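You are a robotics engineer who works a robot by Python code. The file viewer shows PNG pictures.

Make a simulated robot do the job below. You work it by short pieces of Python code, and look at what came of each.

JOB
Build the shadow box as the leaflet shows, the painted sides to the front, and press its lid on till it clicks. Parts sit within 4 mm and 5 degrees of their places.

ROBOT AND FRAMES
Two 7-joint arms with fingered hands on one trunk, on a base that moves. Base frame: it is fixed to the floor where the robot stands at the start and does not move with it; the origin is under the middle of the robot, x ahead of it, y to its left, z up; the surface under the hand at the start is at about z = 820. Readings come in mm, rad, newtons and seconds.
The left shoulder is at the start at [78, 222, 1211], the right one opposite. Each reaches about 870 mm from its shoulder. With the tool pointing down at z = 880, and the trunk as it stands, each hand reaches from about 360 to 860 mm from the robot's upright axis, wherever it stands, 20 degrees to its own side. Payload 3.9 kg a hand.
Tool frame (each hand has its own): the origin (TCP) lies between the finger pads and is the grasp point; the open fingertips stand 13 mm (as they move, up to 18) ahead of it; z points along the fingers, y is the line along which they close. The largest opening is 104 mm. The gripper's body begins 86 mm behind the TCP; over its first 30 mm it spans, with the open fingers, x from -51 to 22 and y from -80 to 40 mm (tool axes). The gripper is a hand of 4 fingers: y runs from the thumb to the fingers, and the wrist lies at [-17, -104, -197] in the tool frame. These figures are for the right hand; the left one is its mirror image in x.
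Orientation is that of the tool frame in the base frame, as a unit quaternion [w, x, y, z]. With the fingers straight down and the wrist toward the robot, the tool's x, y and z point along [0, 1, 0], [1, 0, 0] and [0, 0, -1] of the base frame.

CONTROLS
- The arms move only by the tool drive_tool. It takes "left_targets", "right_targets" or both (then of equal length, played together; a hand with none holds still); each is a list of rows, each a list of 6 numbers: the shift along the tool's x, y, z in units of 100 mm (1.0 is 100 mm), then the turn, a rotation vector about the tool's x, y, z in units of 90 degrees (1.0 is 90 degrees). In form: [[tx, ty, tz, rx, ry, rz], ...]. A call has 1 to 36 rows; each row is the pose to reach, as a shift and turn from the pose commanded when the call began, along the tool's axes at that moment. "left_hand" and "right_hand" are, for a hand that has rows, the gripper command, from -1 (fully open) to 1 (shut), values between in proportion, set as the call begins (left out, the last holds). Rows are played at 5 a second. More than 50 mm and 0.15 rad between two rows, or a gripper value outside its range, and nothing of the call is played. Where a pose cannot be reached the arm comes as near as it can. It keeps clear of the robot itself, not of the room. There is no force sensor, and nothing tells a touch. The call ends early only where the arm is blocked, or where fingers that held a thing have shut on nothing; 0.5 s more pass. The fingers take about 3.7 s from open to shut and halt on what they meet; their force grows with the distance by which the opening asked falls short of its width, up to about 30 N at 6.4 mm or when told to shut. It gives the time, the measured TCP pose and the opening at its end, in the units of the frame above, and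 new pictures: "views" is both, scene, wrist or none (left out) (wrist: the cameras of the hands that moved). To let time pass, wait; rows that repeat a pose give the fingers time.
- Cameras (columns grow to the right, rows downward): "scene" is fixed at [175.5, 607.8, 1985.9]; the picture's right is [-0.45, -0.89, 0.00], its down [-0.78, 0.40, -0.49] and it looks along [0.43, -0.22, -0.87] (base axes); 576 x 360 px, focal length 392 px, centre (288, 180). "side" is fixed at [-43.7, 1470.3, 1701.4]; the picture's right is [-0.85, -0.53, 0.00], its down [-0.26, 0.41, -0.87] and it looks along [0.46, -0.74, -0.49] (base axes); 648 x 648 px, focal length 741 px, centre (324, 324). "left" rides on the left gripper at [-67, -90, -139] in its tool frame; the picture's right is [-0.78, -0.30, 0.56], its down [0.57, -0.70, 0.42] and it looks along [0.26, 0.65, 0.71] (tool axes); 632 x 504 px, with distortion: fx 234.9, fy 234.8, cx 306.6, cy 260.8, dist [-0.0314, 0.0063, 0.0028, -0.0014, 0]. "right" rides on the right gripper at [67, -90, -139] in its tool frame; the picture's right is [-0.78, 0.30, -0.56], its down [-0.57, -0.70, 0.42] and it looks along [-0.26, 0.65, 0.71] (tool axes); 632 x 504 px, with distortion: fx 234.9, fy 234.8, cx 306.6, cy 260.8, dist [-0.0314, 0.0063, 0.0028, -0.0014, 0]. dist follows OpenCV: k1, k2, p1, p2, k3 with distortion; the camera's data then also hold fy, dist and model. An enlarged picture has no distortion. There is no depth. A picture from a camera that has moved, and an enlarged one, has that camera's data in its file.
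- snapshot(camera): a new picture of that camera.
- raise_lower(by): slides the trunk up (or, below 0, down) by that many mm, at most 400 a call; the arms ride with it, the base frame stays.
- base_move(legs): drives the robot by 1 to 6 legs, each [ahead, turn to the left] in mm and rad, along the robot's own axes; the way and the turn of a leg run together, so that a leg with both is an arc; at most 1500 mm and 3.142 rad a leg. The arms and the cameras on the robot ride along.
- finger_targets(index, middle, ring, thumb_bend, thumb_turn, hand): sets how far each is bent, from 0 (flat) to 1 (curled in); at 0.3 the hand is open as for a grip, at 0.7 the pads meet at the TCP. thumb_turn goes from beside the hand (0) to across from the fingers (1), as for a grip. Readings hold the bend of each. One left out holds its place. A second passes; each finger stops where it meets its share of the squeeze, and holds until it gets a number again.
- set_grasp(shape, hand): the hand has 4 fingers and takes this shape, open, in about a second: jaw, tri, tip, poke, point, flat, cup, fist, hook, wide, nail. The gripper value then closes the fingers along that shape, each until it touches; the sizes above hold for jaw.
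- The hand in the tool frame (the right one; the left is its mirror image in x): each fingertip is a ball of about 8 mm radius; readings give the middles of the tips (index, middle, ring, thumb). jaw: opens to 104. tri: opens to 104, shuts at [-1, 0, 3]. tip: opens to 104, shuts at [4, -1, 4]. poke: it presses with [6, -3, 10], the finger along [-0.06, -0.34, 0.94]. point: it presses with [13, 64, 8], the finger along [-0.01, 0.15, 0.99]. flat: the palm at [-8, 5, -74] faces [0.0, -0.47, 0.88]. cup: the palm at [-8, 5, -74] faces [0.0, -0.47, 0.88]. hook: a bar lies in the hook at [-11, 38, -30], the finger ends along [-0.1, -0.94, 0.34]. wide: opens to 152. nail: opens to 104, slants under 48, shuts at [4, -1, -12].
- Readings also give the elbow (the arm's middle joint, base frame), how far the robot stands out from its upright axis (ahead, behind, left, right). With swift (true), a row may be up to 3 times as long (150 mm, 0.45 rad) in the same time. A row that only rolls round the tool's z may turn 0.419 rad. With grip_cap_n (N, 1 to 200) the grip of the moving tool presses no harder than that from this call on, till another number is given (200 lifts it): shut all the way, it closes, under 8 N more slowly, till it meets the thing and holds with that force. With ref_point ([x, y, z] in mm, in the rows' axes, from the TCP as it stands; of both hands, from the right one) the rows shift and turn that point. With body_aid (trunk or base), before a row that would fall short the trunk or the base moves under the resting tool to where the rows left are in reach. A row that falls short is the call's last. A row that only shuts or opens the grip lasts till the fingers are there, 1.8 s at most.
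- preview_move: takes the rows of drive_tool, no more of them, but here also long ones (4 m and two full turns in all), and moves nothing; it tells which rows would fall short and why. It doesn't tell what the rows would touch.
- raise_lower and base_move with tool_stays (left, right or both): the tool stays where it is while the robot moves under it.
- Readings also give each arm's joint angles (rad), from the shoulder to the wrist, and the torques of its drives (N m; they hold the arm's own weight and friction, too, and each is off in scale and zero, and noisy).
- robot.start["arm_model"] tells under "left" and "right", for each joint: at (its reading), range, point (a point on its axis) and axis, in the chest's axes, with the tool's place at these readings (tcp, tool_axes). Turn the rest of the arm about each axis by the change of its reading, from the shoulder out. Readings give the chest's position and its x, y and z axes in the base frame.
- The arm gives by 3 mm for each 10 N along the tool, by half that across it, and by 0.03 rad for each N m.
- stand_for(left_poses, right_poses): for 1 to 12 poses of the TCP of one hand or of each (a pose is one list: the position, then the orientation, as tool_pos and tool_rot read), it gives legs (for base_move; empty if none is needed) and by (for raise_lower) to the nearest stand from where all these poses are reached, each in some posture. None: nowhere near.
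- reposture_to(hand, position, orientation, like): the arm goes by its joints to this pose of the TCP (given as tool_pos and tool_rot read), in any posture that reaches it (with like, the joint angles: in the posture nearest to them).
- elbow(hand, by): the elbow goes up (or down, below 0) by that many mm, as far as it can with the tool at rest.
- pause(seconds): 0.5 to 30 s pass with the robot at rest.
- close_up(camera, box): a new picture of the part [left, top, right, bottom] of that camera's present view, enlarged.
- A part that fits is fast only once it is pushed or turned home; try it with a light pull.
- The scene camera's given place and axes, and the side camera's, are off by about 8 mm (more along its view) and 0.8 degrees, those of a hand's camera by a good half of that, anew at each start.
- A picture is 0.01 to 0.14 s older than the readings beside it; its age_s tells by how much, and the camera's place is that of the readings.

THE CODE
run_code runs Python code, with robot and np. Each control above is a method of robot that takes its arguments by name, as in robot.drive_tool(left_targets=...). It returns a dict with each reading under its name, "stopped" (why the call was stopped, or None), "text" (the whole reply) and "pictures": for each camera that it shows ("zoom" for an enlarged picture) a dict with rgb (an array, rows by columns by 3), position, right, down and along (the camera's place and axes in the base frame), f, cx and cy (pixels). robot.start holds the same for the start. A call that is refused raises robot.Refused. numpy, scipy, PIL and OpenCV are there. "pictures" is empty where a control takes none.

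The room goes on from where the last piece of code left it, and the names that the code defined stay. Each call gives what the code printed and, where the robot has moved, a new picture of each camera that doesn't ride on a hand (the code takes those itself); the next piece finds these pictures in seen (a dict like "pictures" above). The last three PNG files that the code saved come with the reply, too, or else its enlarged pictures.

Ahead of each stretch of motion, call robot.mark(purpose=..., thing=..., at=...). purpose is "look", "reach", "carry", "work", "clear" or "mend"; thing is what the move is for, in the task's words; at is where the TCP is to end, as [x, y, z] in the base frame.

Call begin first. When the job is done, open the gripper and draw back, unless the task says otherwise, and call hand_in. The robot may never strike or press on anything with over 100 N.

Request:
begin()

```text
The code runs in /workdir/runs/start0.
time: 0.0
left_tool_pos: [511.8, 325.1, 1148.0]
left_tool_rot: [0.0, 0.707, 0.707, 0.001]
left_opening: 103.6
left_shape: jaw
left_bend: [0.3, 0.3, 0.3, 0.3, 0.98]
left_fingertips: [[-11.3, 59.5, 3.1], [10.6, 60.0, 3.9], [35.0, 59.8, -1.1], [0.4, -60.2, 1.0]]
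left_joint angles: [0.393, 1.112, 0.138, 2.255, 1.086, -1.758, 0.649]
left_joint torques: [9.56, 8.29, 7.37, 1.02, -1.01, 0.64, 0.05]
left_elbow: [178.3, 477.9, 1113.7]
right_tool_pos: [621.6, -87.8, 1174.9]
right_tool_rot: [0.0, 0.707, 0.708, 0.0]
right_opening: 103.7
right_shape: jaw
right_bend: [0.3, 0.3, 0.3, 0.3, 0.98]
right_fingertips: [[11.1, 59.0, 3.1], [-10.8, 59.5, 3.7], [-34.2, 59.1, 0.2], [0.2, -59.6, 1.0]]
right_joint angles: [1.415, 0.935, -0.81, 1.525, -2.018, 1.562, -2.351]
right_joint torques: [18.87, 5.75, 7.13, -0.61, 0.29, -0.4, -0.02]
right_elbow: [338.9, -370.5, 1252.2]
trunk travel left (down, up): [-662.0, 278.0]
robot x, y, heading: [0.3, 2.9, 0.005]
stands out: [699.0, 235.0, 556.0, 448.0]
chest position: [0.1, 0.8, 1210.2]
chest axes: [[1.0, 0.0, -0.0002], [0.0, 1.0, -0.0001], [0.0002, 0.0001, 1.0]]
at 0 s; pictures: scene, side
```

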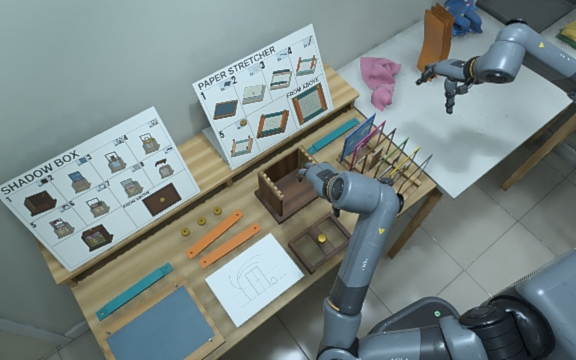

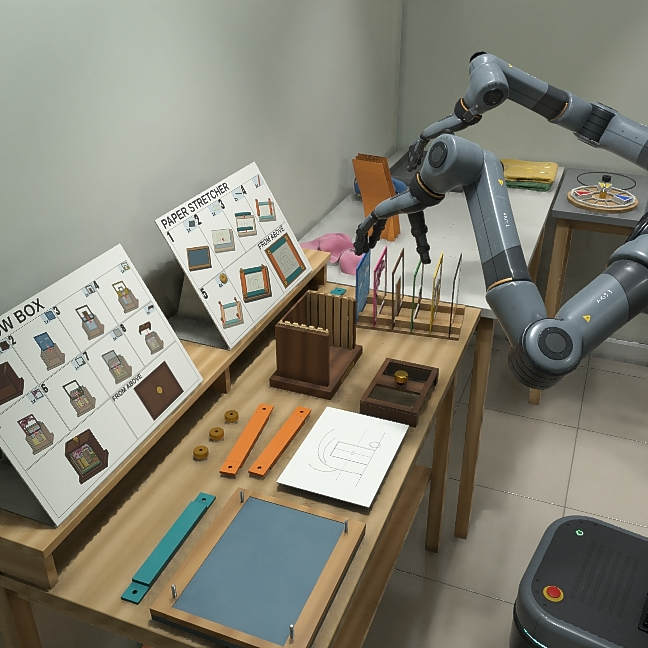

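```python
from PIL import Image
import os
def save(p,name,scale=1):
    im=Image.fromarray(np.asarray(p['rgb']).astype('uint8'))
    if scale!=1: im=im.resize((int(im.width*scale),int(im.height*scale)),Image.LANCZOS)
    im.save(name)
r=robot.close_up(camera='scene',box=[0,100,210,280])
z1=r['pictures']['zoom'];print(z1['rgb'].shape,{k:v for k,v in z1.items() if k!='rgb'})
save(z1,'a.png')
r=robot.close_up(camera='side',box=[0,235,215,535])
z2=r['pictures']['zoom'];save(z2,'b.png')
r=robot.close_up(camera='side',box=[260,225,480,435])
z3=r['pictures']['zoom'];save(z3,'c.png')
print(robot.start.keys()); print(robot.start['arm_model'])
```

```text
(360, 576, 3) {'position': array([ 175.5,  607.8, 1985.9]), 'right': array([-0.4544, -0.8908,  0.    ]), 'down': array([-0.7774,  0.3966, -0.4882]), 'along': array([ 0.4349, -0.2218, -0.8727]), 'f': 784.5, 'cx': 576.0, 'cy': 160.0, 'age_s': 0.067}
dict_keys(['stopped', 'text', 'time', 'left_tool_pos', 'left_tool_rot', 'left_opening', 'left_shape', 'left_bend', 'left_fingertips', 'left_joint angles', 'left_joint torques', 'left_elbow', 'right_tool_pos', 'right_tool_rot', 'right_opening', 'right_shape', 'right_bend', 'right_fingertips', 'right_joint angles', 'right_joint torques', 'right_elbow', 'trunk travel left (down, up)', 'robot x, y, heading', 'stands out', 'chest position', 'chest axes', 'pictures', 'arm_model'])
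{'left': {'at': [0.39183, 1.11212, 0.13875, 2.25497, 1.08629, -1.7572, 0.64979], 'range': [[-1.15192, 2.96706], [-0.40143, 2.56563], [-2.56563, 2.56563], [0.03491, 2.51327], [-2.86234, 2.86234], [-2.00713, 2.00713], [-3.00197, 3.00197]], 'point': [[69.8, 153.5, 0.1], [77.6, 222.5, 1.6], [100.4, 299.0, -32.5], [179.7, 475.9, -97.8], [258.3, 430.5, -30.3], [407.0, 341.7, 135.5], [440.1, 341.7, 91.6]], 'axis': [[0.0001, -0.9553, -0.2956], [0.9241, -0.1129, 0.3651], [-0.2629, -0.8812, 0.3929], [0.4025, -0.4702, -0.7854], [-0.5134, 0.5945, -0.6189], [-0.4832, -0.7963, -0.364], [-0.6017, 0.0001, 0.7987]], 'slides': [False, False, False, False, False, False, False], 'tcp': [511.5, 324.9, -61.0], 'tool_axes': [[0.0, 1.0, 0.0], [1.0, 0.0, -0.0001], [-0.0001, 0.0, -1.0]]}, 'right': {'at': [1.41599, 0.93619, -0.81001, 1.52612, -2.01778, 1.56294, -2.35148], 'range': [[-1.15192, 2.96706], [-0.40143, 2.56563], [-2.56563, 2.56563], [0.03491, 2.51327], [-2.86234, 2.86234], [-2.00713, 2.00713], [-3.00197, 3.00197]], 'point': [[69.8, -153.6, 0.1], [90.1, -218.0, 16.7], [159.0, -270.4, 21.6], [335.7, -370.7, 45.6], [420.4, -312.2, 92.3], [516.7, -104.2, 162.7], [549.8, -104.2, 118.8]], 'axis': [[-0.0001, -0.9554, 0.2955], [-0.154, -0.2919, -0.944], [0.7948, -0.6042, 0.0572], [-0.2932, -0.2997, 0.9079], [0.5664, 0.7106, 0.4175], [-0.5678, 0.7036, -0.4273], [0.6018, 0.0006, -0.7987]], 'slides': [False, False, False, False, False, False, False], 'tcp': [621.2, -87.3, -33.8], 'tool_axes': [[-0.0005, 1.0, 0.0004], [1.0, 0.0005, 0.0], [0.0, 0.0004, -1.0]]}}
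at 0 s; pictures: a.png, b.png, c.png
```

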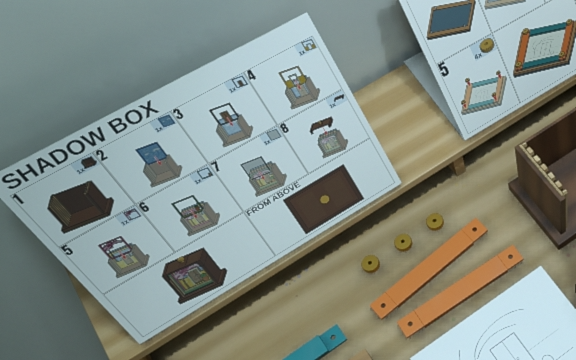

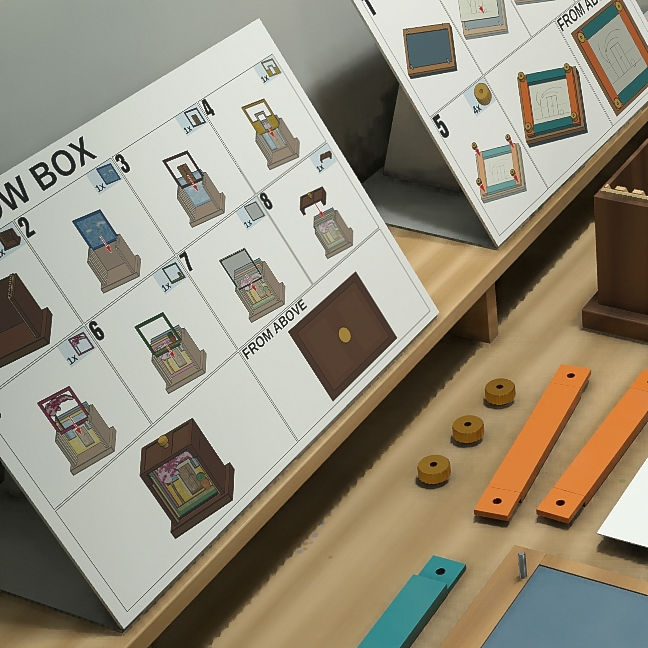

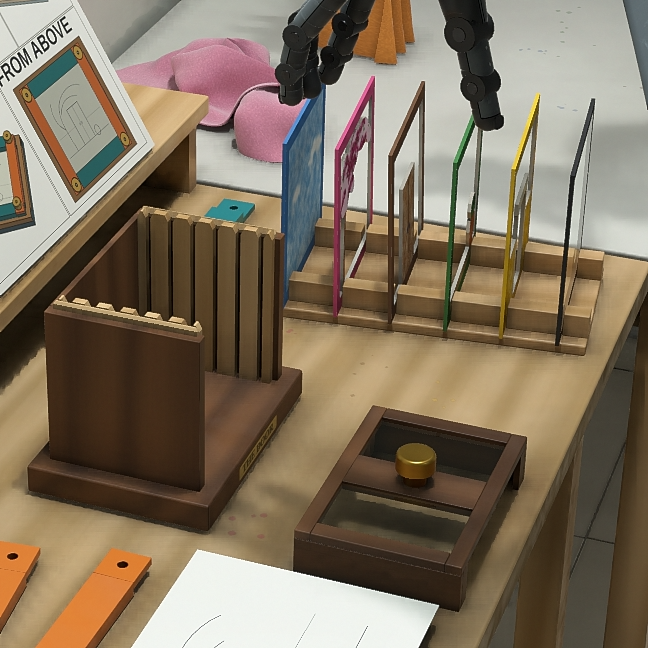

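```python
def zoom(cam,box,name=None,scale=1):
    p=robot.close_up(camera=cam,box=box)['pictures']['zoom']
    if name: save(p,name,scale)
    return p
zoom('side',[20,300,120,400],'a.png',1.5)
zoom('side',[80,255,180,355],'b.png',1.5)
zoom('side',[5,370,125,490],'c.png',1.5)
```

```text
at 0 s; pictures: a.png, b.png, c.png
```

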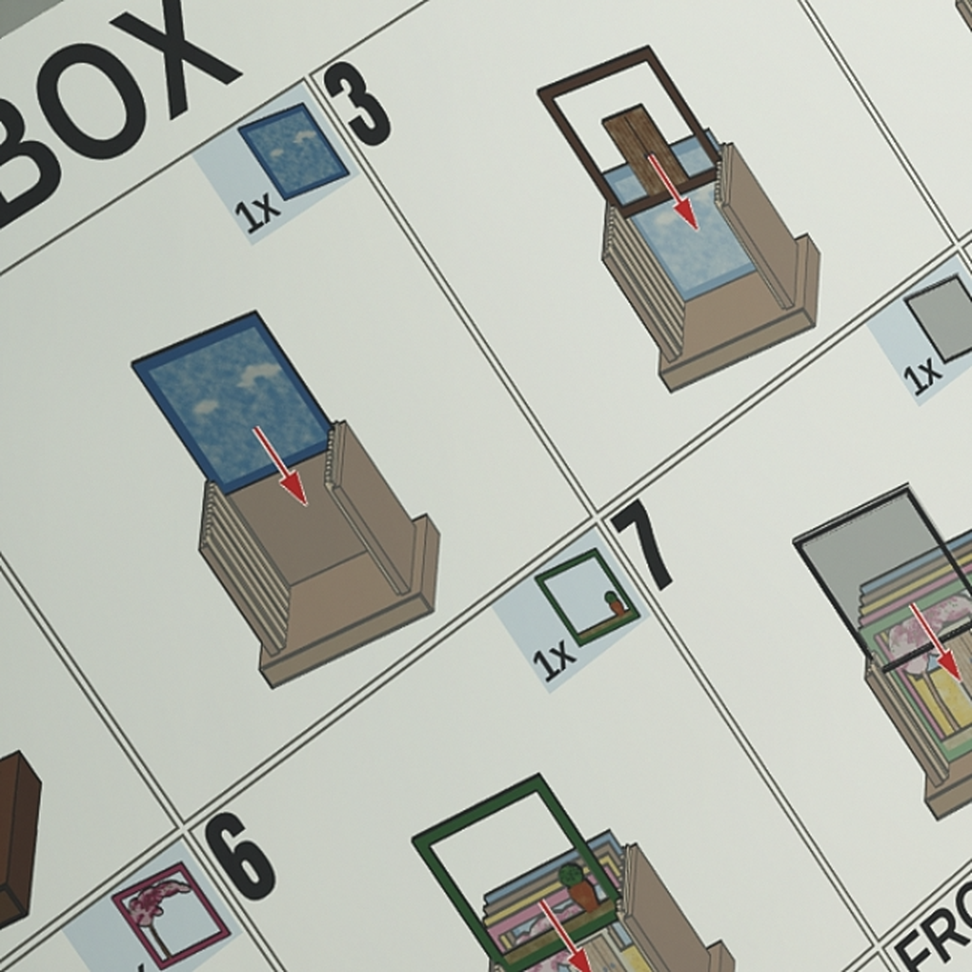

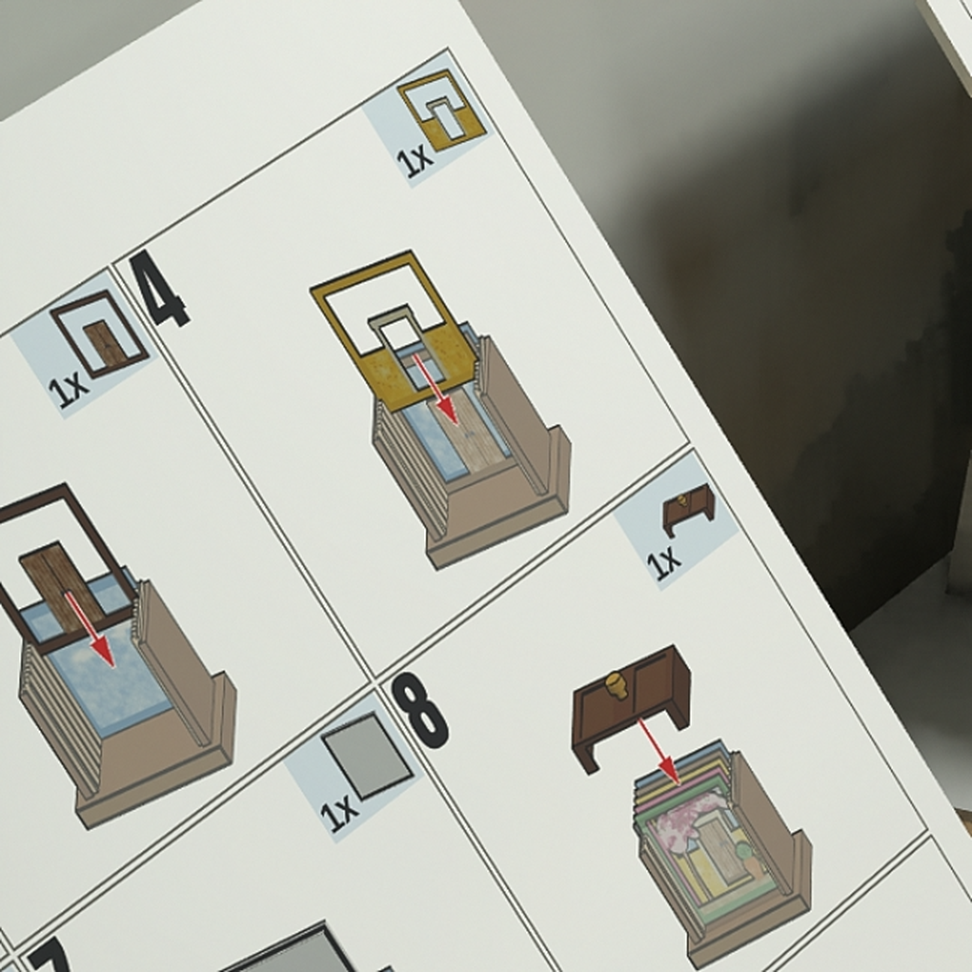

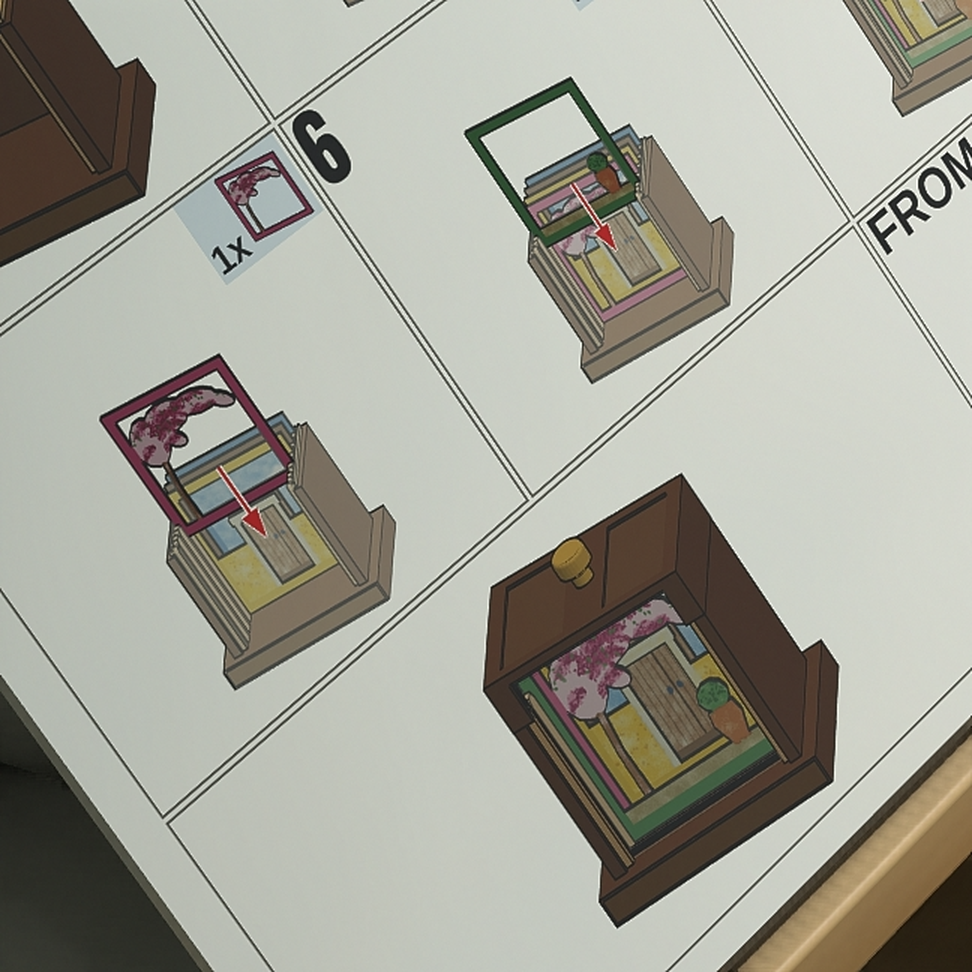

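```python
ZR=zoom('side',[350,235,470,355],'a.png',1.5)
ZRs=zoom('scene',[325,110,445,200],'b.png',2)
ZBs=zoom('scene',[245,135,365,230],'c.png',2)
```

```text
at 0 s; pictures: a.png, b.png, c.png
```

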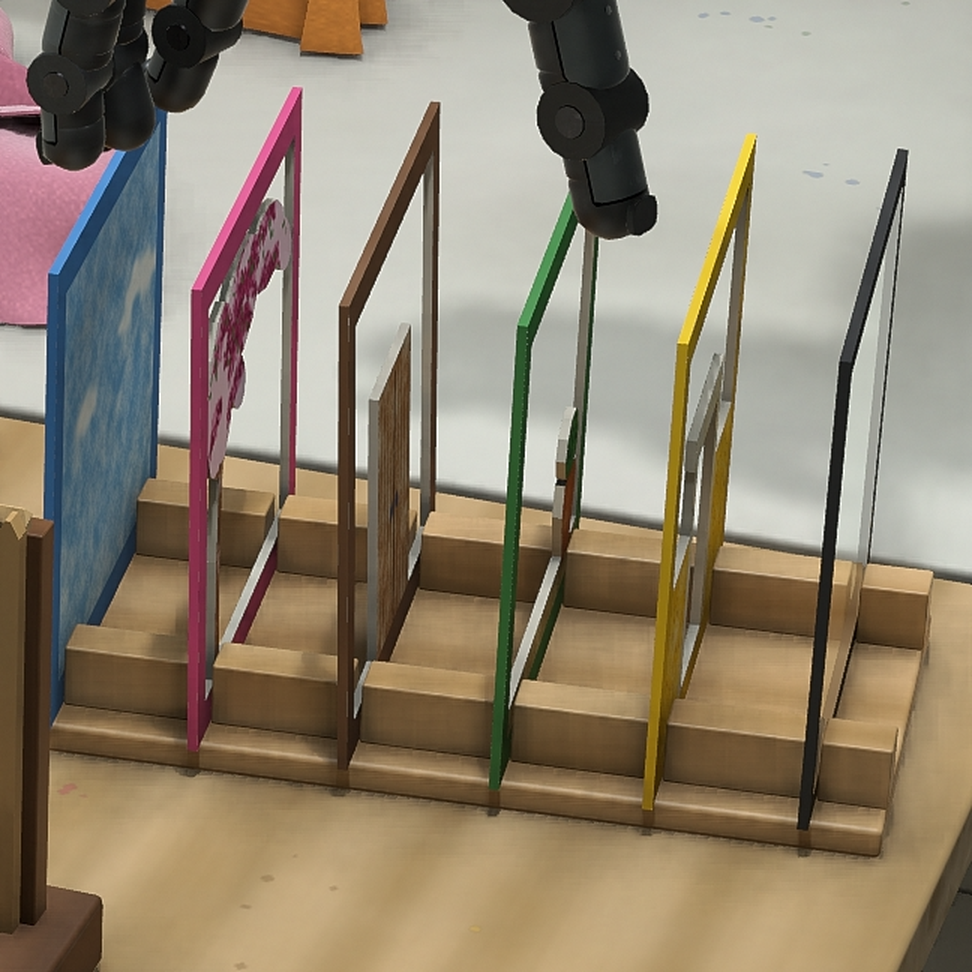

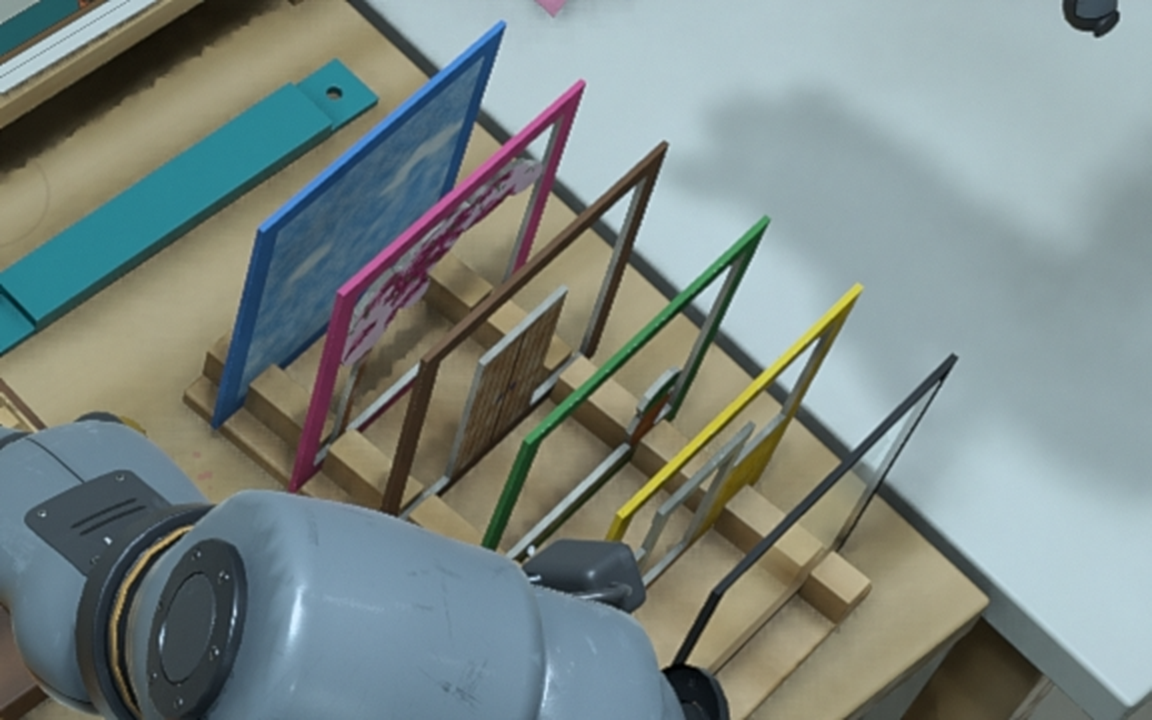

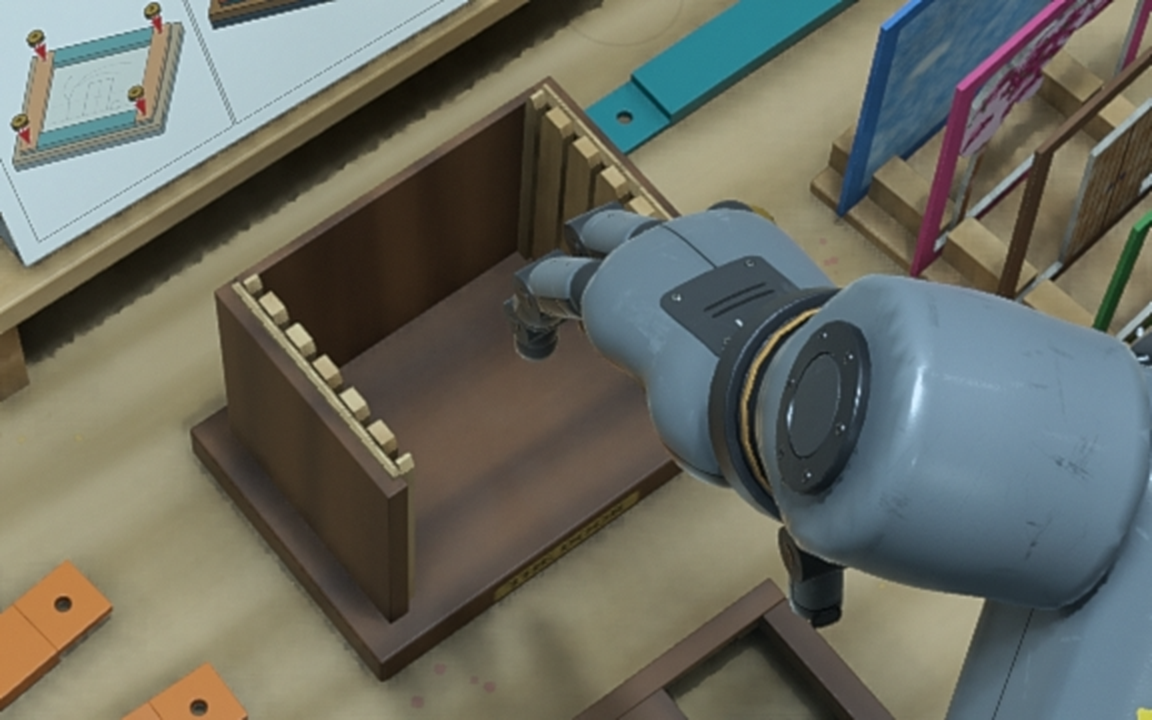

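```python
L0=robot.snapshot(camera='left')['pictures']['left']; R0=robot.snapshot(camera='right')['pictures']['right']
save(L0,'a.png',2);save(R0,'b.png',2)
for p in (L0,R0): print({k:v for k,v in p.items() if k!='rgb'})
ZB=zoom('side',[262,280,372,405],'c.png',1.5)
print({k:v for k,v in ZB.items() if k!='rgb'})
```

```text
{'position': array([ 423.7,  257.1, 1287.6]), 'right': array([-0.295 , -0.7765, -0.5567]), 'down': array([-0.7024,  0.5713, -0.4247]), 'along': array([ 0.6479,  0.2657, -0.714 ]), 'f': 234.9, 'cx': 306.6, 'cy': 260.8, 'fy': 234.8, 'dist': array([-0.0314,  0.0063,  0.0028, -0.0014,  0.    ]), 'model': 'radial', 'age_s': 0.033}
{'position': array([ 531.8,  -20.3, 1313.6]), 'right': array([ 0.296 , -0.7757,  0.5574]), 'down': array([-0.7012, -0.5727, -0.4247]), 'along': array([ 0.6487, -0.2651, -0.7135]), 'f': 234.9, 'cx': 306.6, 'cy': 260.8, 'fy': 234.8, 'dist': array([-0.0314,  0.0063,  0.0028, -0.0014,  0.    ]), 'model': 'radial', 'age_s': 0.04}
{'position': array([ -43.7, 1470.3, 1701.4]), 'right': array([-0.8464, -0.5326,  0.    ]), 'down': array([-0.26  ,  0.4133, -0.8727]), 'along': array([ 0.4648, -0.7386, -0.4883]), 'f': 3839.9, 'cx': 360.3, 'cy': 228.1, 'age_s': 0.063}
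at 0 s; pictures: a.png, b.png, c.png
```

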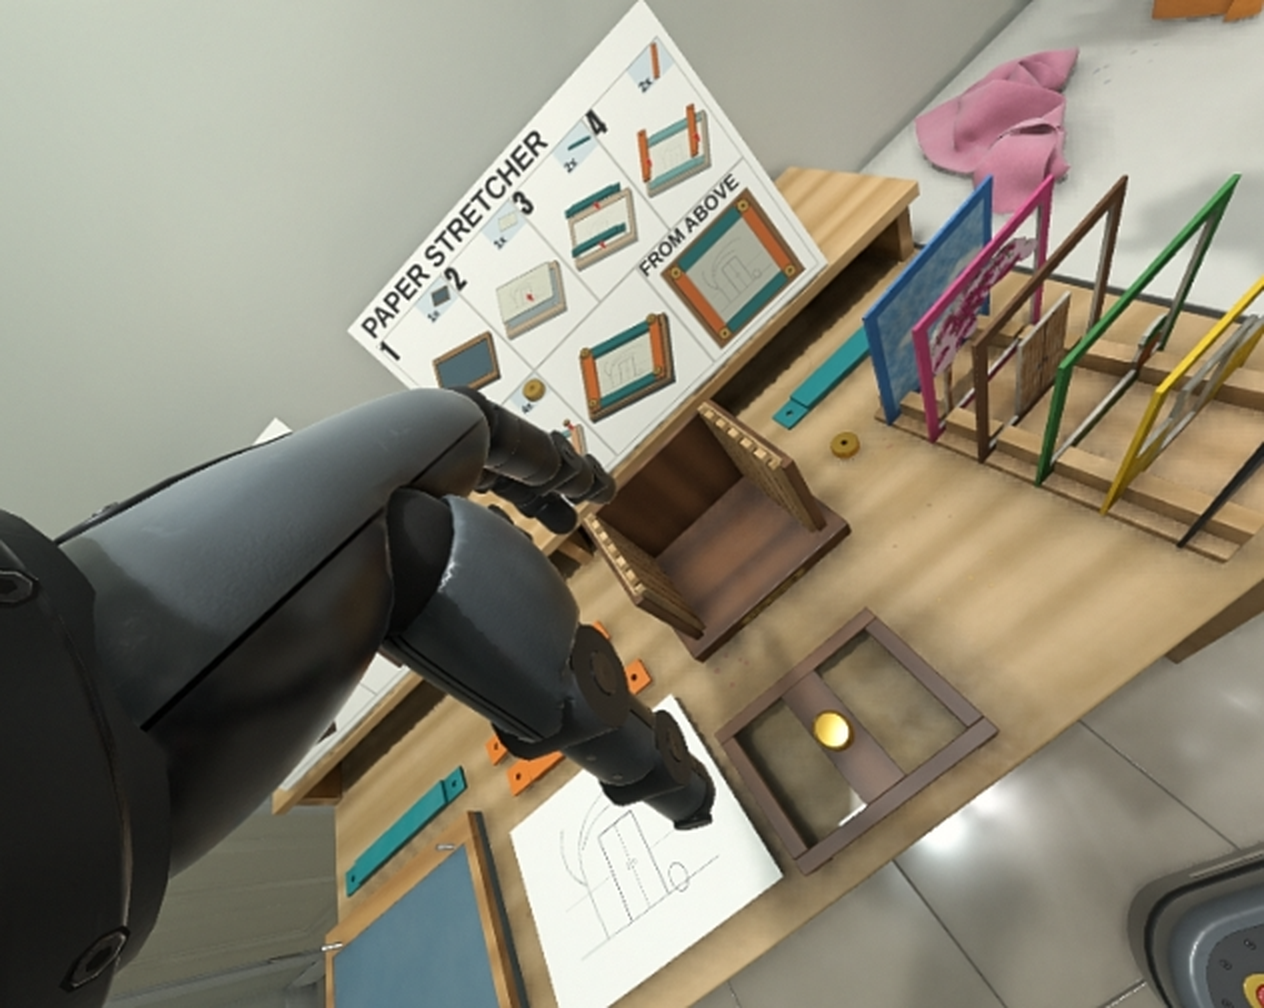

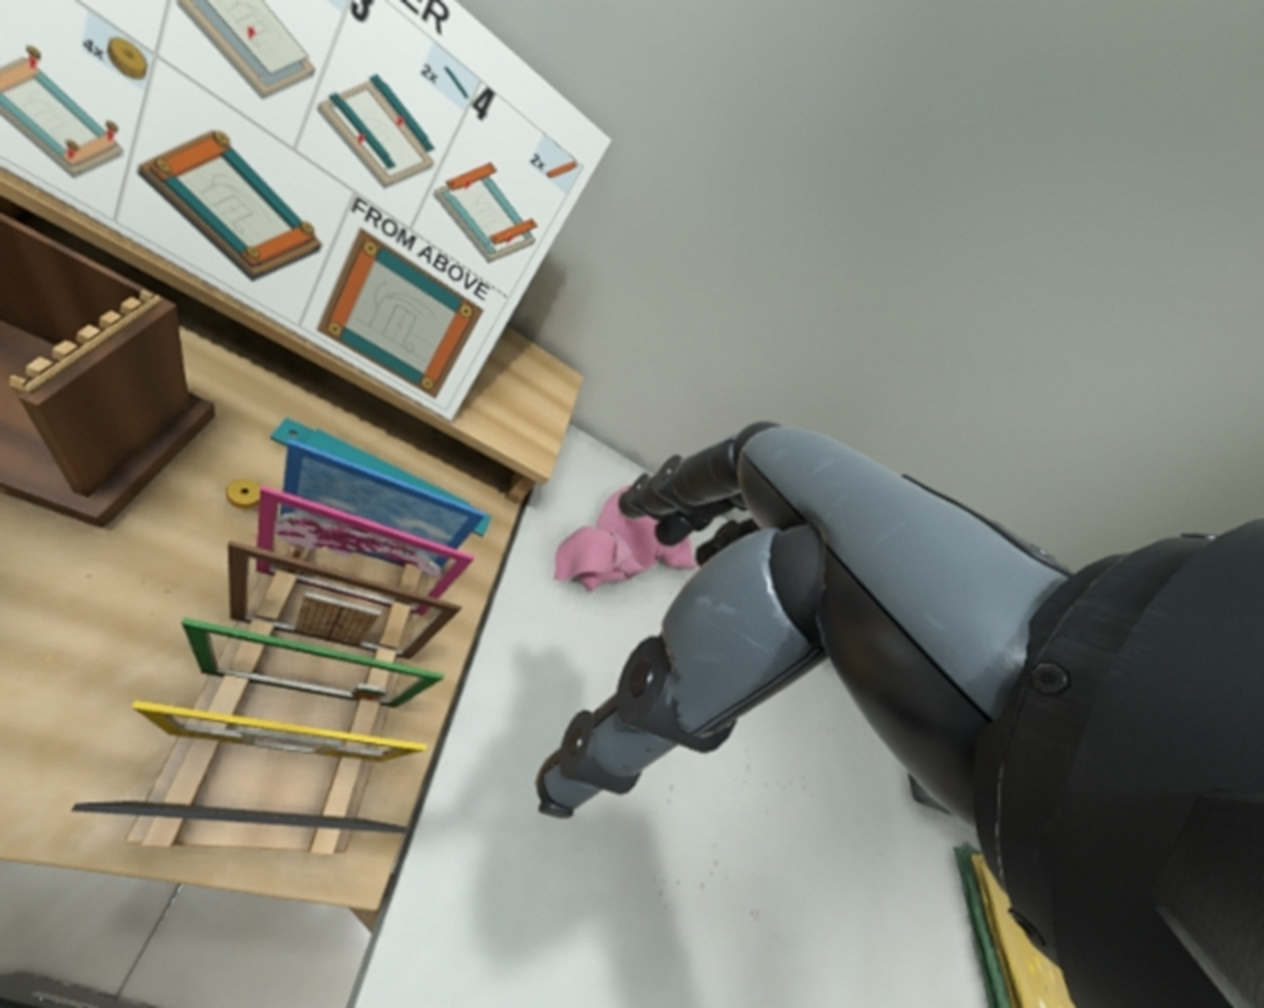

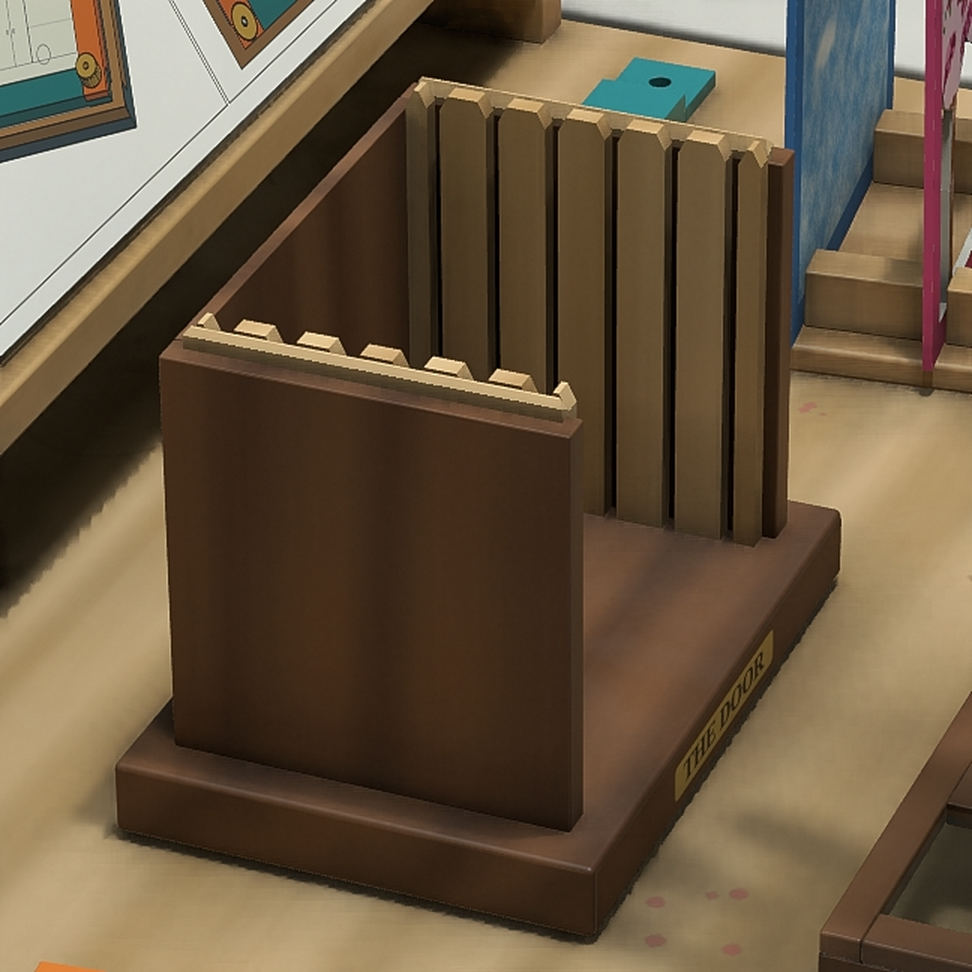

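```python
LB=zoom('left',[275,190,435,335],'a.png',2)
LR=zoom('left',[420,75,632,290],'b.png',2)
RR=zoom('right',[25,200,255,440],'c.png',2)
for p in (LB,LR,RR,ZR,ZRs,ZBs): print(p['rgb'].shape,{k:v for k,v in p.items() if k!='rgb'})
```

```text
(504, 632, 3) {'position': array([ 423.7,  257.1, 1287.6]), 'right': array([-0.295 , -0.7765, -0.5567]), 'down': array([-0.7024,  0.5713, -0.4247]), 'along': array([ 0.6479,  0.2657, -0.714 ]), 'f': 805.6, 'cx': 146.5, 'cy': 247.6, 'age_s': 0.033}
(504, 632, 3) {'position': array([ 423.7,  257.1, 1287.6]), 'right': array([-0.295 , -0.7765, -0.5567]), 'down': array([-0.7024,  0.5713, -0.4247]), 'along': array([ 0.6479,  0.2657, -0.714 ]), 'f': 523.2, 'cx': -139.2, 'cy': 438.8, 'age_s': 0.033}
(504, 632, 3) {'position': array([ 531.8,  -20.3, 1313.6]), 'right': array([ 0.296 , -0.7757,  0.5574]), 'down': array([-0.7012, -0.5727, -0.4247]), 'along': array([ 0.6487, -0.2651, -0.7135]), 'f': 478.8, 'cx': 664.5, 'cy': 130.1, 'age_s': 0.04}
(648, 648, 3) {'position': array([ -43.7, 1470.3, 1701.4]), 'right': array([-0.8464, -0.5326,  0.    ]), 'down': array([-0.26  ,  0.4133, -0.8727]), 'along': array([ 0.4648, -0.7386, -0.4883]), 'f': 3999.9, 'cx': -140.4, 'cy': 480.6, 'age_s': 0.063}
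(360, 576, 3) {'position': array([ 175.5,  607.8, 1985.9]), 'right': array([-0.4544, -0.8908,  0.    ]), 'down': array([-0.7774,  0.3966, -0.4882]), 'along': array([ 0.4349, -0.2218, -0.8727]), 'f': 1569.0, 'cx': -100.0, 'cy': 280.0, 'age_s': 0.067}
(360, 576, 3) {'position': array([ 175.5,  607.8, 1985.9]), 'right': array([-0.4544, -0.8908,  0.    ]), 'down': array([-0.7774,  0.3966, -0.4882]), 'along': array([ 0.4349, -0.2218, -0.8727]), 'f': 1486.4, 'cx': 223.6, 'cy': 170.5, 'age_s': 0.067}
at 0 s; pictures: a.png, b.png, c.png
```

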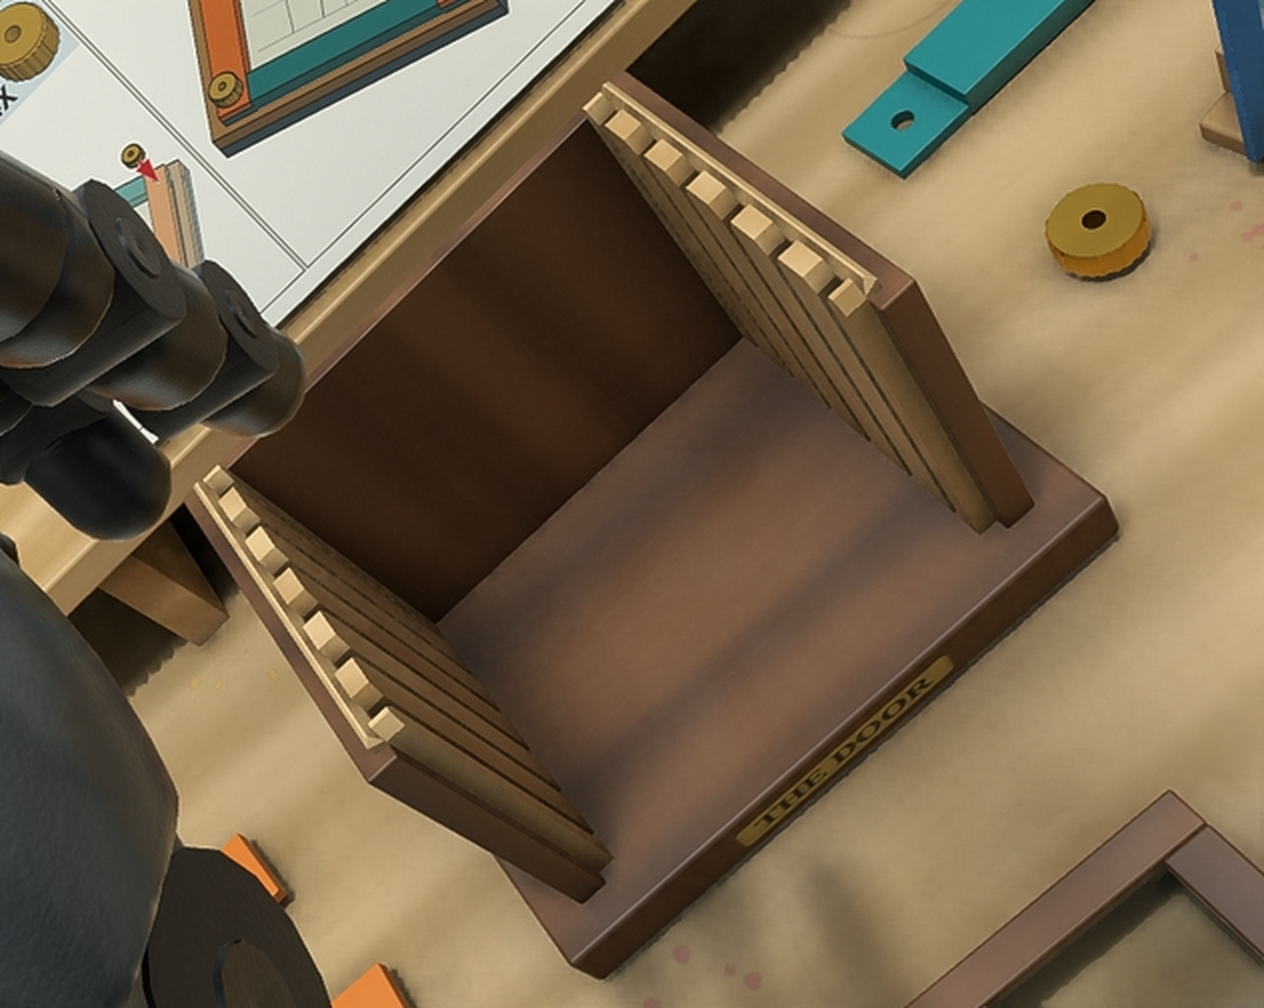

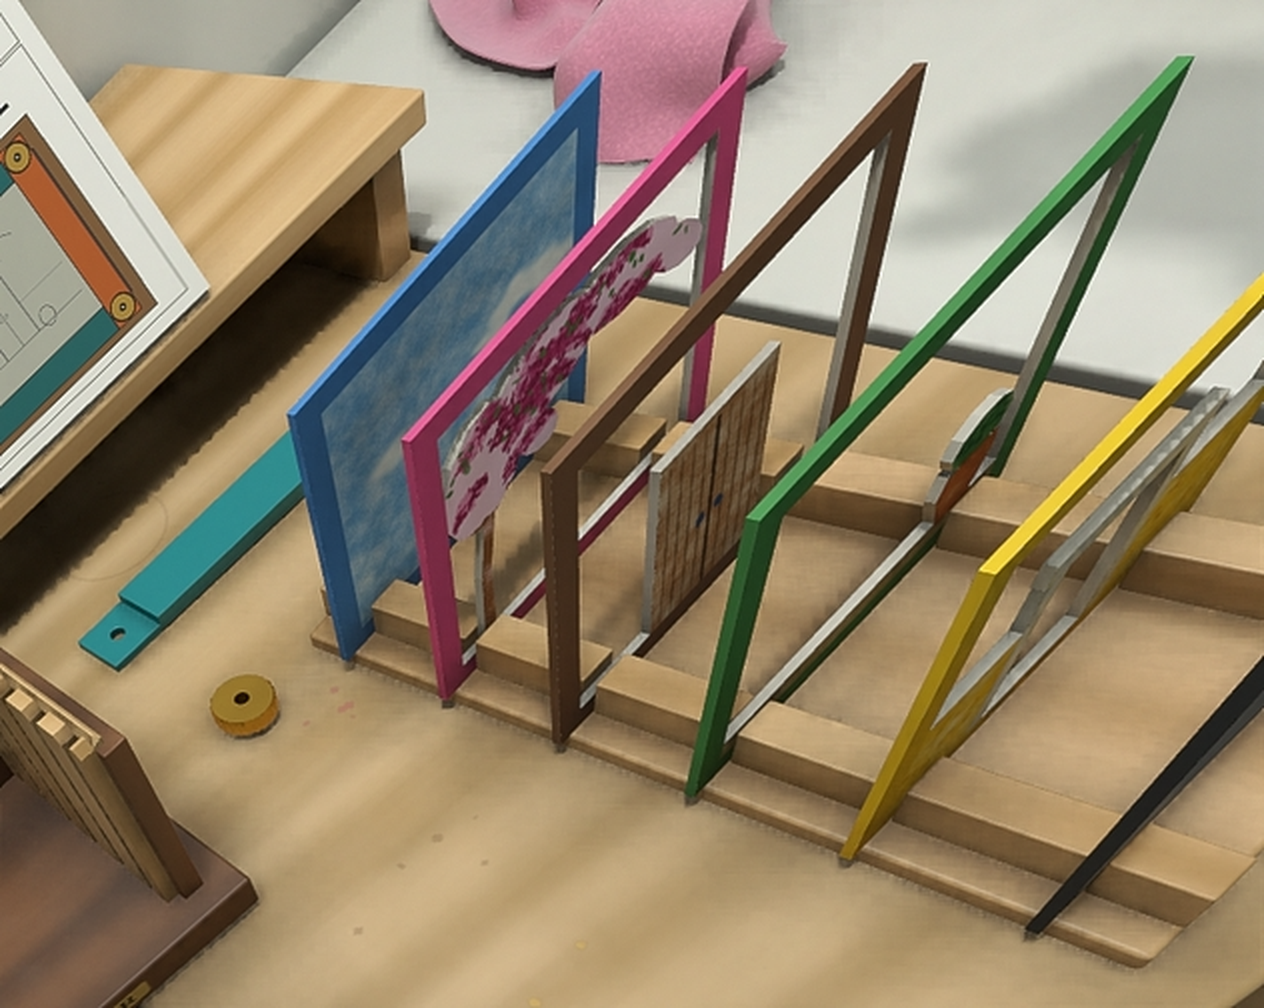

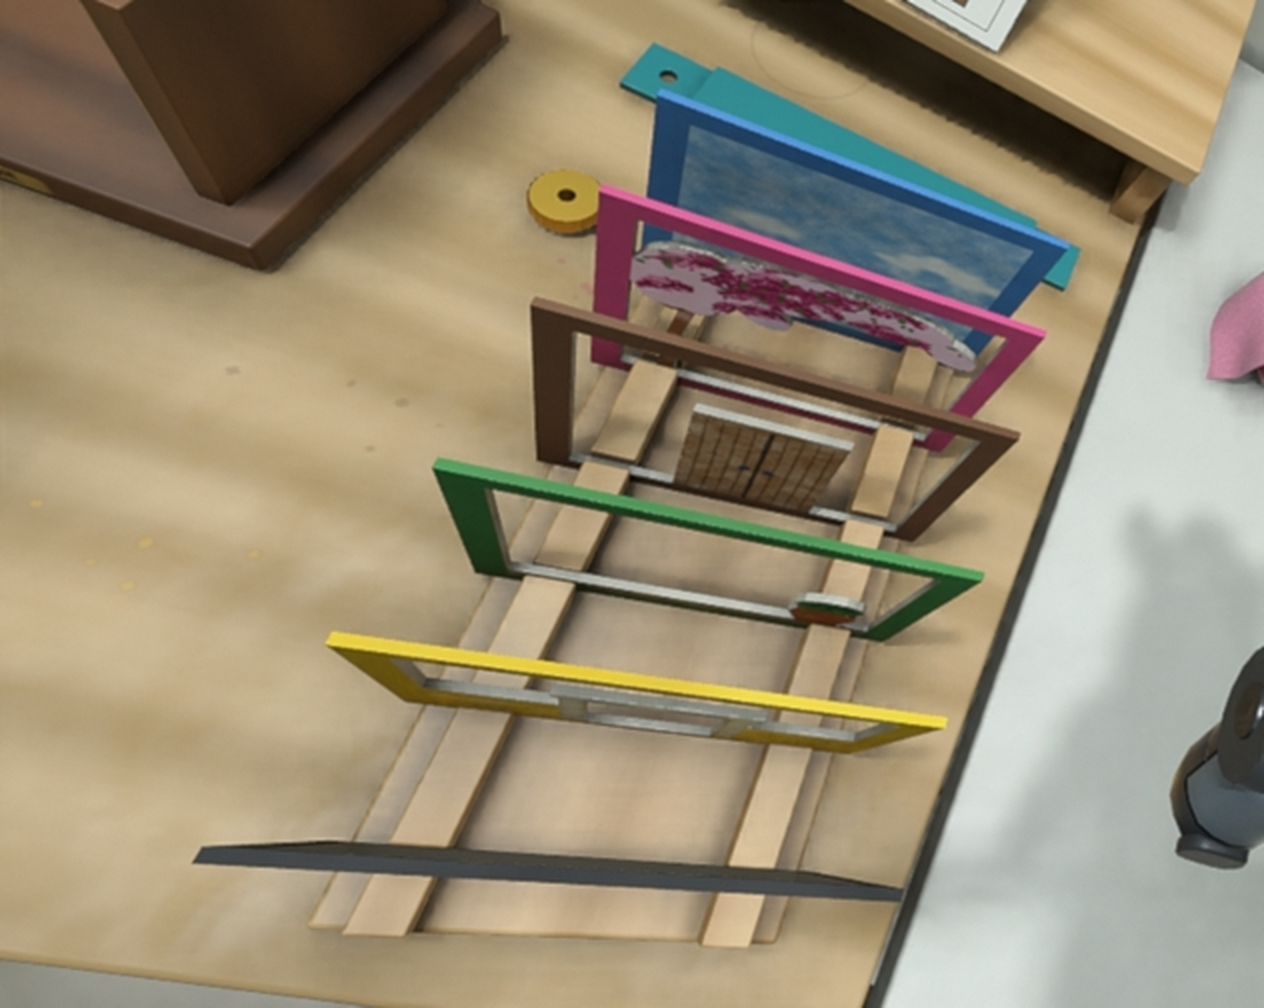

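```python
from scipy.spatial.transform import Rotation as Rot
from scipy.optimize import least_squares
import cv2
CAL={k:np.zeros(6) for k in ('scene','side','left','right')}
def campose(p,cam,c=None):
    c=CAL[cam] if c is None else c
    R=np.array([p['right'],p['down'],p['along']],float).T
    U,_,Vt=np.linalg.svd(R);R=U@Vt
    return np.array(p['position'],float)+R@c[:3], R@Rot.from_rotvec(c[3:]).as_matrix()
def proj(p,cam,X,c=None):
    o,R=campose(p,cam,c);q=(np.atleast_2d(X)-o)@R
    x=q[:,:2]/q[:,2:]
    if 'dist' in p:
        k1,k2,p1,p2,k3=p['dist'];r2=(x**2).sum(1);a,b=x[:,0],x[:,1];s=1+k1*r2+k2*r2**2+k3*r2**3
        x=np.stack([a*s+2*p1*a*b+p2*(r2+2*a*a),b*s+p1*(r2+2*b*b)+2*p2*a*b],1)
    return x*[p['f'],p.get('fy',p['f'])]+[p['cx'],p['cy']]
def ray(p,cam,u,v):
    o,R=campose(p,cam);d=R@np.array([(u-p['cx'])/p['f'],(v-p['cy'])/p['f'],1]);return o,d/np.linalg.norm(d)
def onz(p,cam,u,v,z):
    o,d=ray(p,cam,u,v);return o+d*(z-o[2])/d[2]
def tri(rays):
    A=np.zeros((3,3));b=np.zeros(3)
    for o,d in rays:
        M=np.eye(3)-np.outer(d,d);A+=M;b+=M@o
    X=np.linalg.solve(A,b)
    return X,[round(float(np.linalg.norm(np.cross(X-o,d))),2) for o,d in rays]
OBS=[]
def add(p,cam,s,d):
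    for n,(u,v) in d.items(): OBS.append((n,p,cam,u/s,v/s))
add(ZR,'side',1.5,dict(blTL=(56,274),piTL=(198,291),piTR=(297,88),brTL=(346,307),brTR=(435,102),grTL=(523,326),yeTL=(683,344),yeTR=(752,134),glTL=(845,363),glTR=(902,150),piBL=(193,750),brBL=(343,769),grBL=(495,788),yeBL=(648,809),glBL=(804,828)))
add(ZRs,'scene',2,dict(blTL=(262,231),blTR=(502,23),piTL=(340,294),piTR=(582,82),brTL=(425,361),brTR=(665,143),grTL=(527,442),grTR=(767,217),yeTL=(620,514),yeTR=(859,285),glTL=(715,593),glTR=(954,356),blBL=(216,428),piBL=(293,489),hole=(334,93)))
add(LR,'left',2,dict(blTL=(293,414),blTR=(597,72),piTL=(407,440),piTR=(742,68),brTL=(548,472),brTR=(920,63),grTL=(755,519),grTR=(1185,57),yeTL=(989,573),blBL=(346,659),piBL=(448,700),brBL=(559,744),grBL=(692,798),yeBL=(847,859),glBL=(1034,934),hole=(118,633),nut=(241,697)))
add(RR,'right',2,dict(blTL=(659,93),blTR=(1067,243),piTL=(602,189),piTR=(1045,334),brTL=(533,301),brTR=(1018,436),grTL=(436,463),grTR=(982,576),yeTL=(329,638),yeTR=(945,723),glTL=(197,855),glTR=(902,895),hole=(668,76),nut=(566,195),baseFR=(253,250)))
add(ZB,'side',1.5,dict(wLF=(571,436),wLB=(161,357),wRF=(794,150),baseFL=(596,872),baseFR=(840,512),hole=(659,82),wLFb=(571,831),baseBL=(117,766)))
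add(LB,'left',2,dict(wLF=(371,781),wRF=(914,279),wRB=(625,70),baseFL=(573,960),baseFR=(1105,497),hole=(903,121),nut=(1094,218),wLFb=(584,903)))
add(ZBs,'scene',2,dict(wLF=(388,497),wLB=(216,294),wRB=(550,76),baseFL=(383,660),hole=(624,117),wLFb=(391,622),baseBL=(191,430)))
SIG={'scene':[6,6,12]+[.011]*3,'side':[6,6,12]+[.011]*3,'left':[3.5,3.5,6]+[.006]*3,'right':[3.5,3.5,6]+[.006]*3}
KNOWN={}
def BA(verbose=True):
    global PT
    names=sorted({o[0] for o in OBS});names=[n for n in names if n in KNOWN or len({tuple(np.round(o[1]['position'])) for o in OBS if o[0]==n})>1]
    obs=[o for o in OBS if o[0] in names]
    X0=[KNOWN[n][0] if n in KNOWN else tri([ray(*o[1:]) for o in obs if o[0]==n])[0] for n in names]
    cams=list(CAL)
    groups={}
    for o in obs: groups.setdefault(id(o[1]),[]).append(o)
    G=[(g[0][1],g[0][2],[names.index(o[0]) for o in g],np.array([o[3:] for o in g])) for g in groups.values()]
    def res(x):
        C=x[:24].reshape(4,6);X=x[24:].reshape(-1,3);r=[]
        for p,cam,idx,uv in G: r.append(((proj(p,cam,X[idx],C[cams.index(cam)])-uv)/0.7).ravel())
        for i,k in enumerate(cams): r.append(C[i]/SIG[k])
        for n,(P,s) in KNOWN.items():
            if n in names: r.append((X[names.index(n)]-P)/s)
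        return np.concatenate(r)
    s=least_squares(res,np.r_[np.concatenate([CAL[k] for k in cams]),np.ravel(X0)],loss='soft_l1',f_scale=2,x_scale='jac')
    for i,k in enumerate(cams): CAL[k]=s.x[6*i:6*i+6]
    PT=dict(zip(names,s.x[24:].reshape(-1,3)))
    for k in cams: print(k,CAL[k][:3].round(1),np.degrees(CAL[k][3:]).round(2))
    if verbose:
      for n in names: print(n,PT[n].round(1),[ (o[2][:2],round(float(np.linalg.norm(proj(o[1],o[2],PT[n])[0]-o[3:])),1)) for o in obs if o[0]==n])
np.set_printoptions(suppress=True,linewidth=160)
BA()
```

```text
scene [ 3.  -3.1 -7.2] [-0.26  0.69  0.1 ]
side [-0.6  1.1  2.8] [0.17 0.22 0.31]
left [1.2 1.4 7. ] [0.01 0.2  0.01]
right [ 0.6 -1.1 -6.4] [ 0.45 -0.23 -0.02]
baseBL [745.5 421.7 843. ] [('si', 0.2), ('sc', 0.5)]
baseFL [610.5 395.9 842.1] [('si', 1.7), ('le', 1.7), ('sc', 0.6)]
baseFR [644.4 203.  843.7] [('ri', 0.7), ('si', 0.6), ('le', 1.4)]
blBL [712.3 110.5 837.3] [('sc', 0.3), ('le', 0.3)]
blTL [715.2 108.9 980.4] [('si', 0.3), ('sc', 0.3), ('le', 0.7), ('ri', 0.4)]
blTR [757.8 -32.4 981.4] [('sc', 0.3), ('le', 0.8), ('ri', 1.0)]
brBL [630.2  82.6 830.8] [('si', 0.0), ('le', 0.1)]
brTL [635.1  84.7 980.1] [('si', 0.4), ('sc', 0.3), ('le', 0.7), ('ri', 0.4)]
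brTR [677.8 -56.8 981.1] [('si', 0.1), ('sc', 0.2), ('le', 0.3), ('ri', 0.4)]
glBL [500.8  45.1 831.5] [('si', 0.3), ('le', 0.3)]
glTL [501.1  44.6 979.6] [('si', 0.4), ('sc', 0.3), ('ri', 0.2)]
glTR [544.2 -98.1 980.4] [('si', 0.4), ('sc', 0.5), ('ri', 0.6)]
grBL [586.7  70.3 831.3] [('si', 0.3), ('le', 0.5)]
grTL [586.9  70.1 980. ] [('si', 0.6), ('sc', 0.3), ('le', 0.4), ('ri', 0.3)]
grTR [629.8 -71.6 980.7] [('sc', 0.5), ('le', 0.2), ('ri', 0.2)]
hole [723.  179.9 951.9] [('sc', 168.7), ('le', 23.4), ('ri', 101.7), ('si', 5.8), ('le', 37.3), ('sc', 48.3)]
nut [725.3 152.1 839.6] [('le', 0.3), ('ri', 0.3), ('le', 0.4)]
piBL [673.7  94.2 829.9] [('si', 0.3), ('sc', 0.5), ('le', 1.3)]
piTL [675.9  96.9 979.9] [('si', 0.3), ('sc', 0.4), ('le', 0.8), ('ri', 0.3)]
piTR [718.4 -44.8 980.9] [('si', 0.3), ('sc', 0.4), ('le', 0.1), ('ri', 0.3)]
wLB [736.2 406.7 965.2] [('si', 0.6), ('sc', 1.3)]
wLF [623.8 385.4 964.7] [('si', 0.4), ('le', 0.6), ('sc', 0.8)]
wLFb [623.9 385.4 843.9] [('si', 0.1), ('le', 0.3), ('sc', 0.3)]
wRB [767.  237.6 964.5] [('le', 0.2), ('sc', 0.4)]
wRF [653.9 217.7 965.4] [('si', 0.1), ('le', 0.1)]
yeBL [544.1  57.3 830.8] [('si', 0.1), ('le', 0.1)]
yeTL [544.1  57.3 980. ] [('si', 0.6), ('sc', 0.9), ('le', 0.2), ('ri', 0.3)]
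yeTR [586.7 -84.8 980.9] [('si', 0.5), ('sc', 0.3), ('ri', 0.3)]
at 0 s; pictures: none, as the robot has not moved
```

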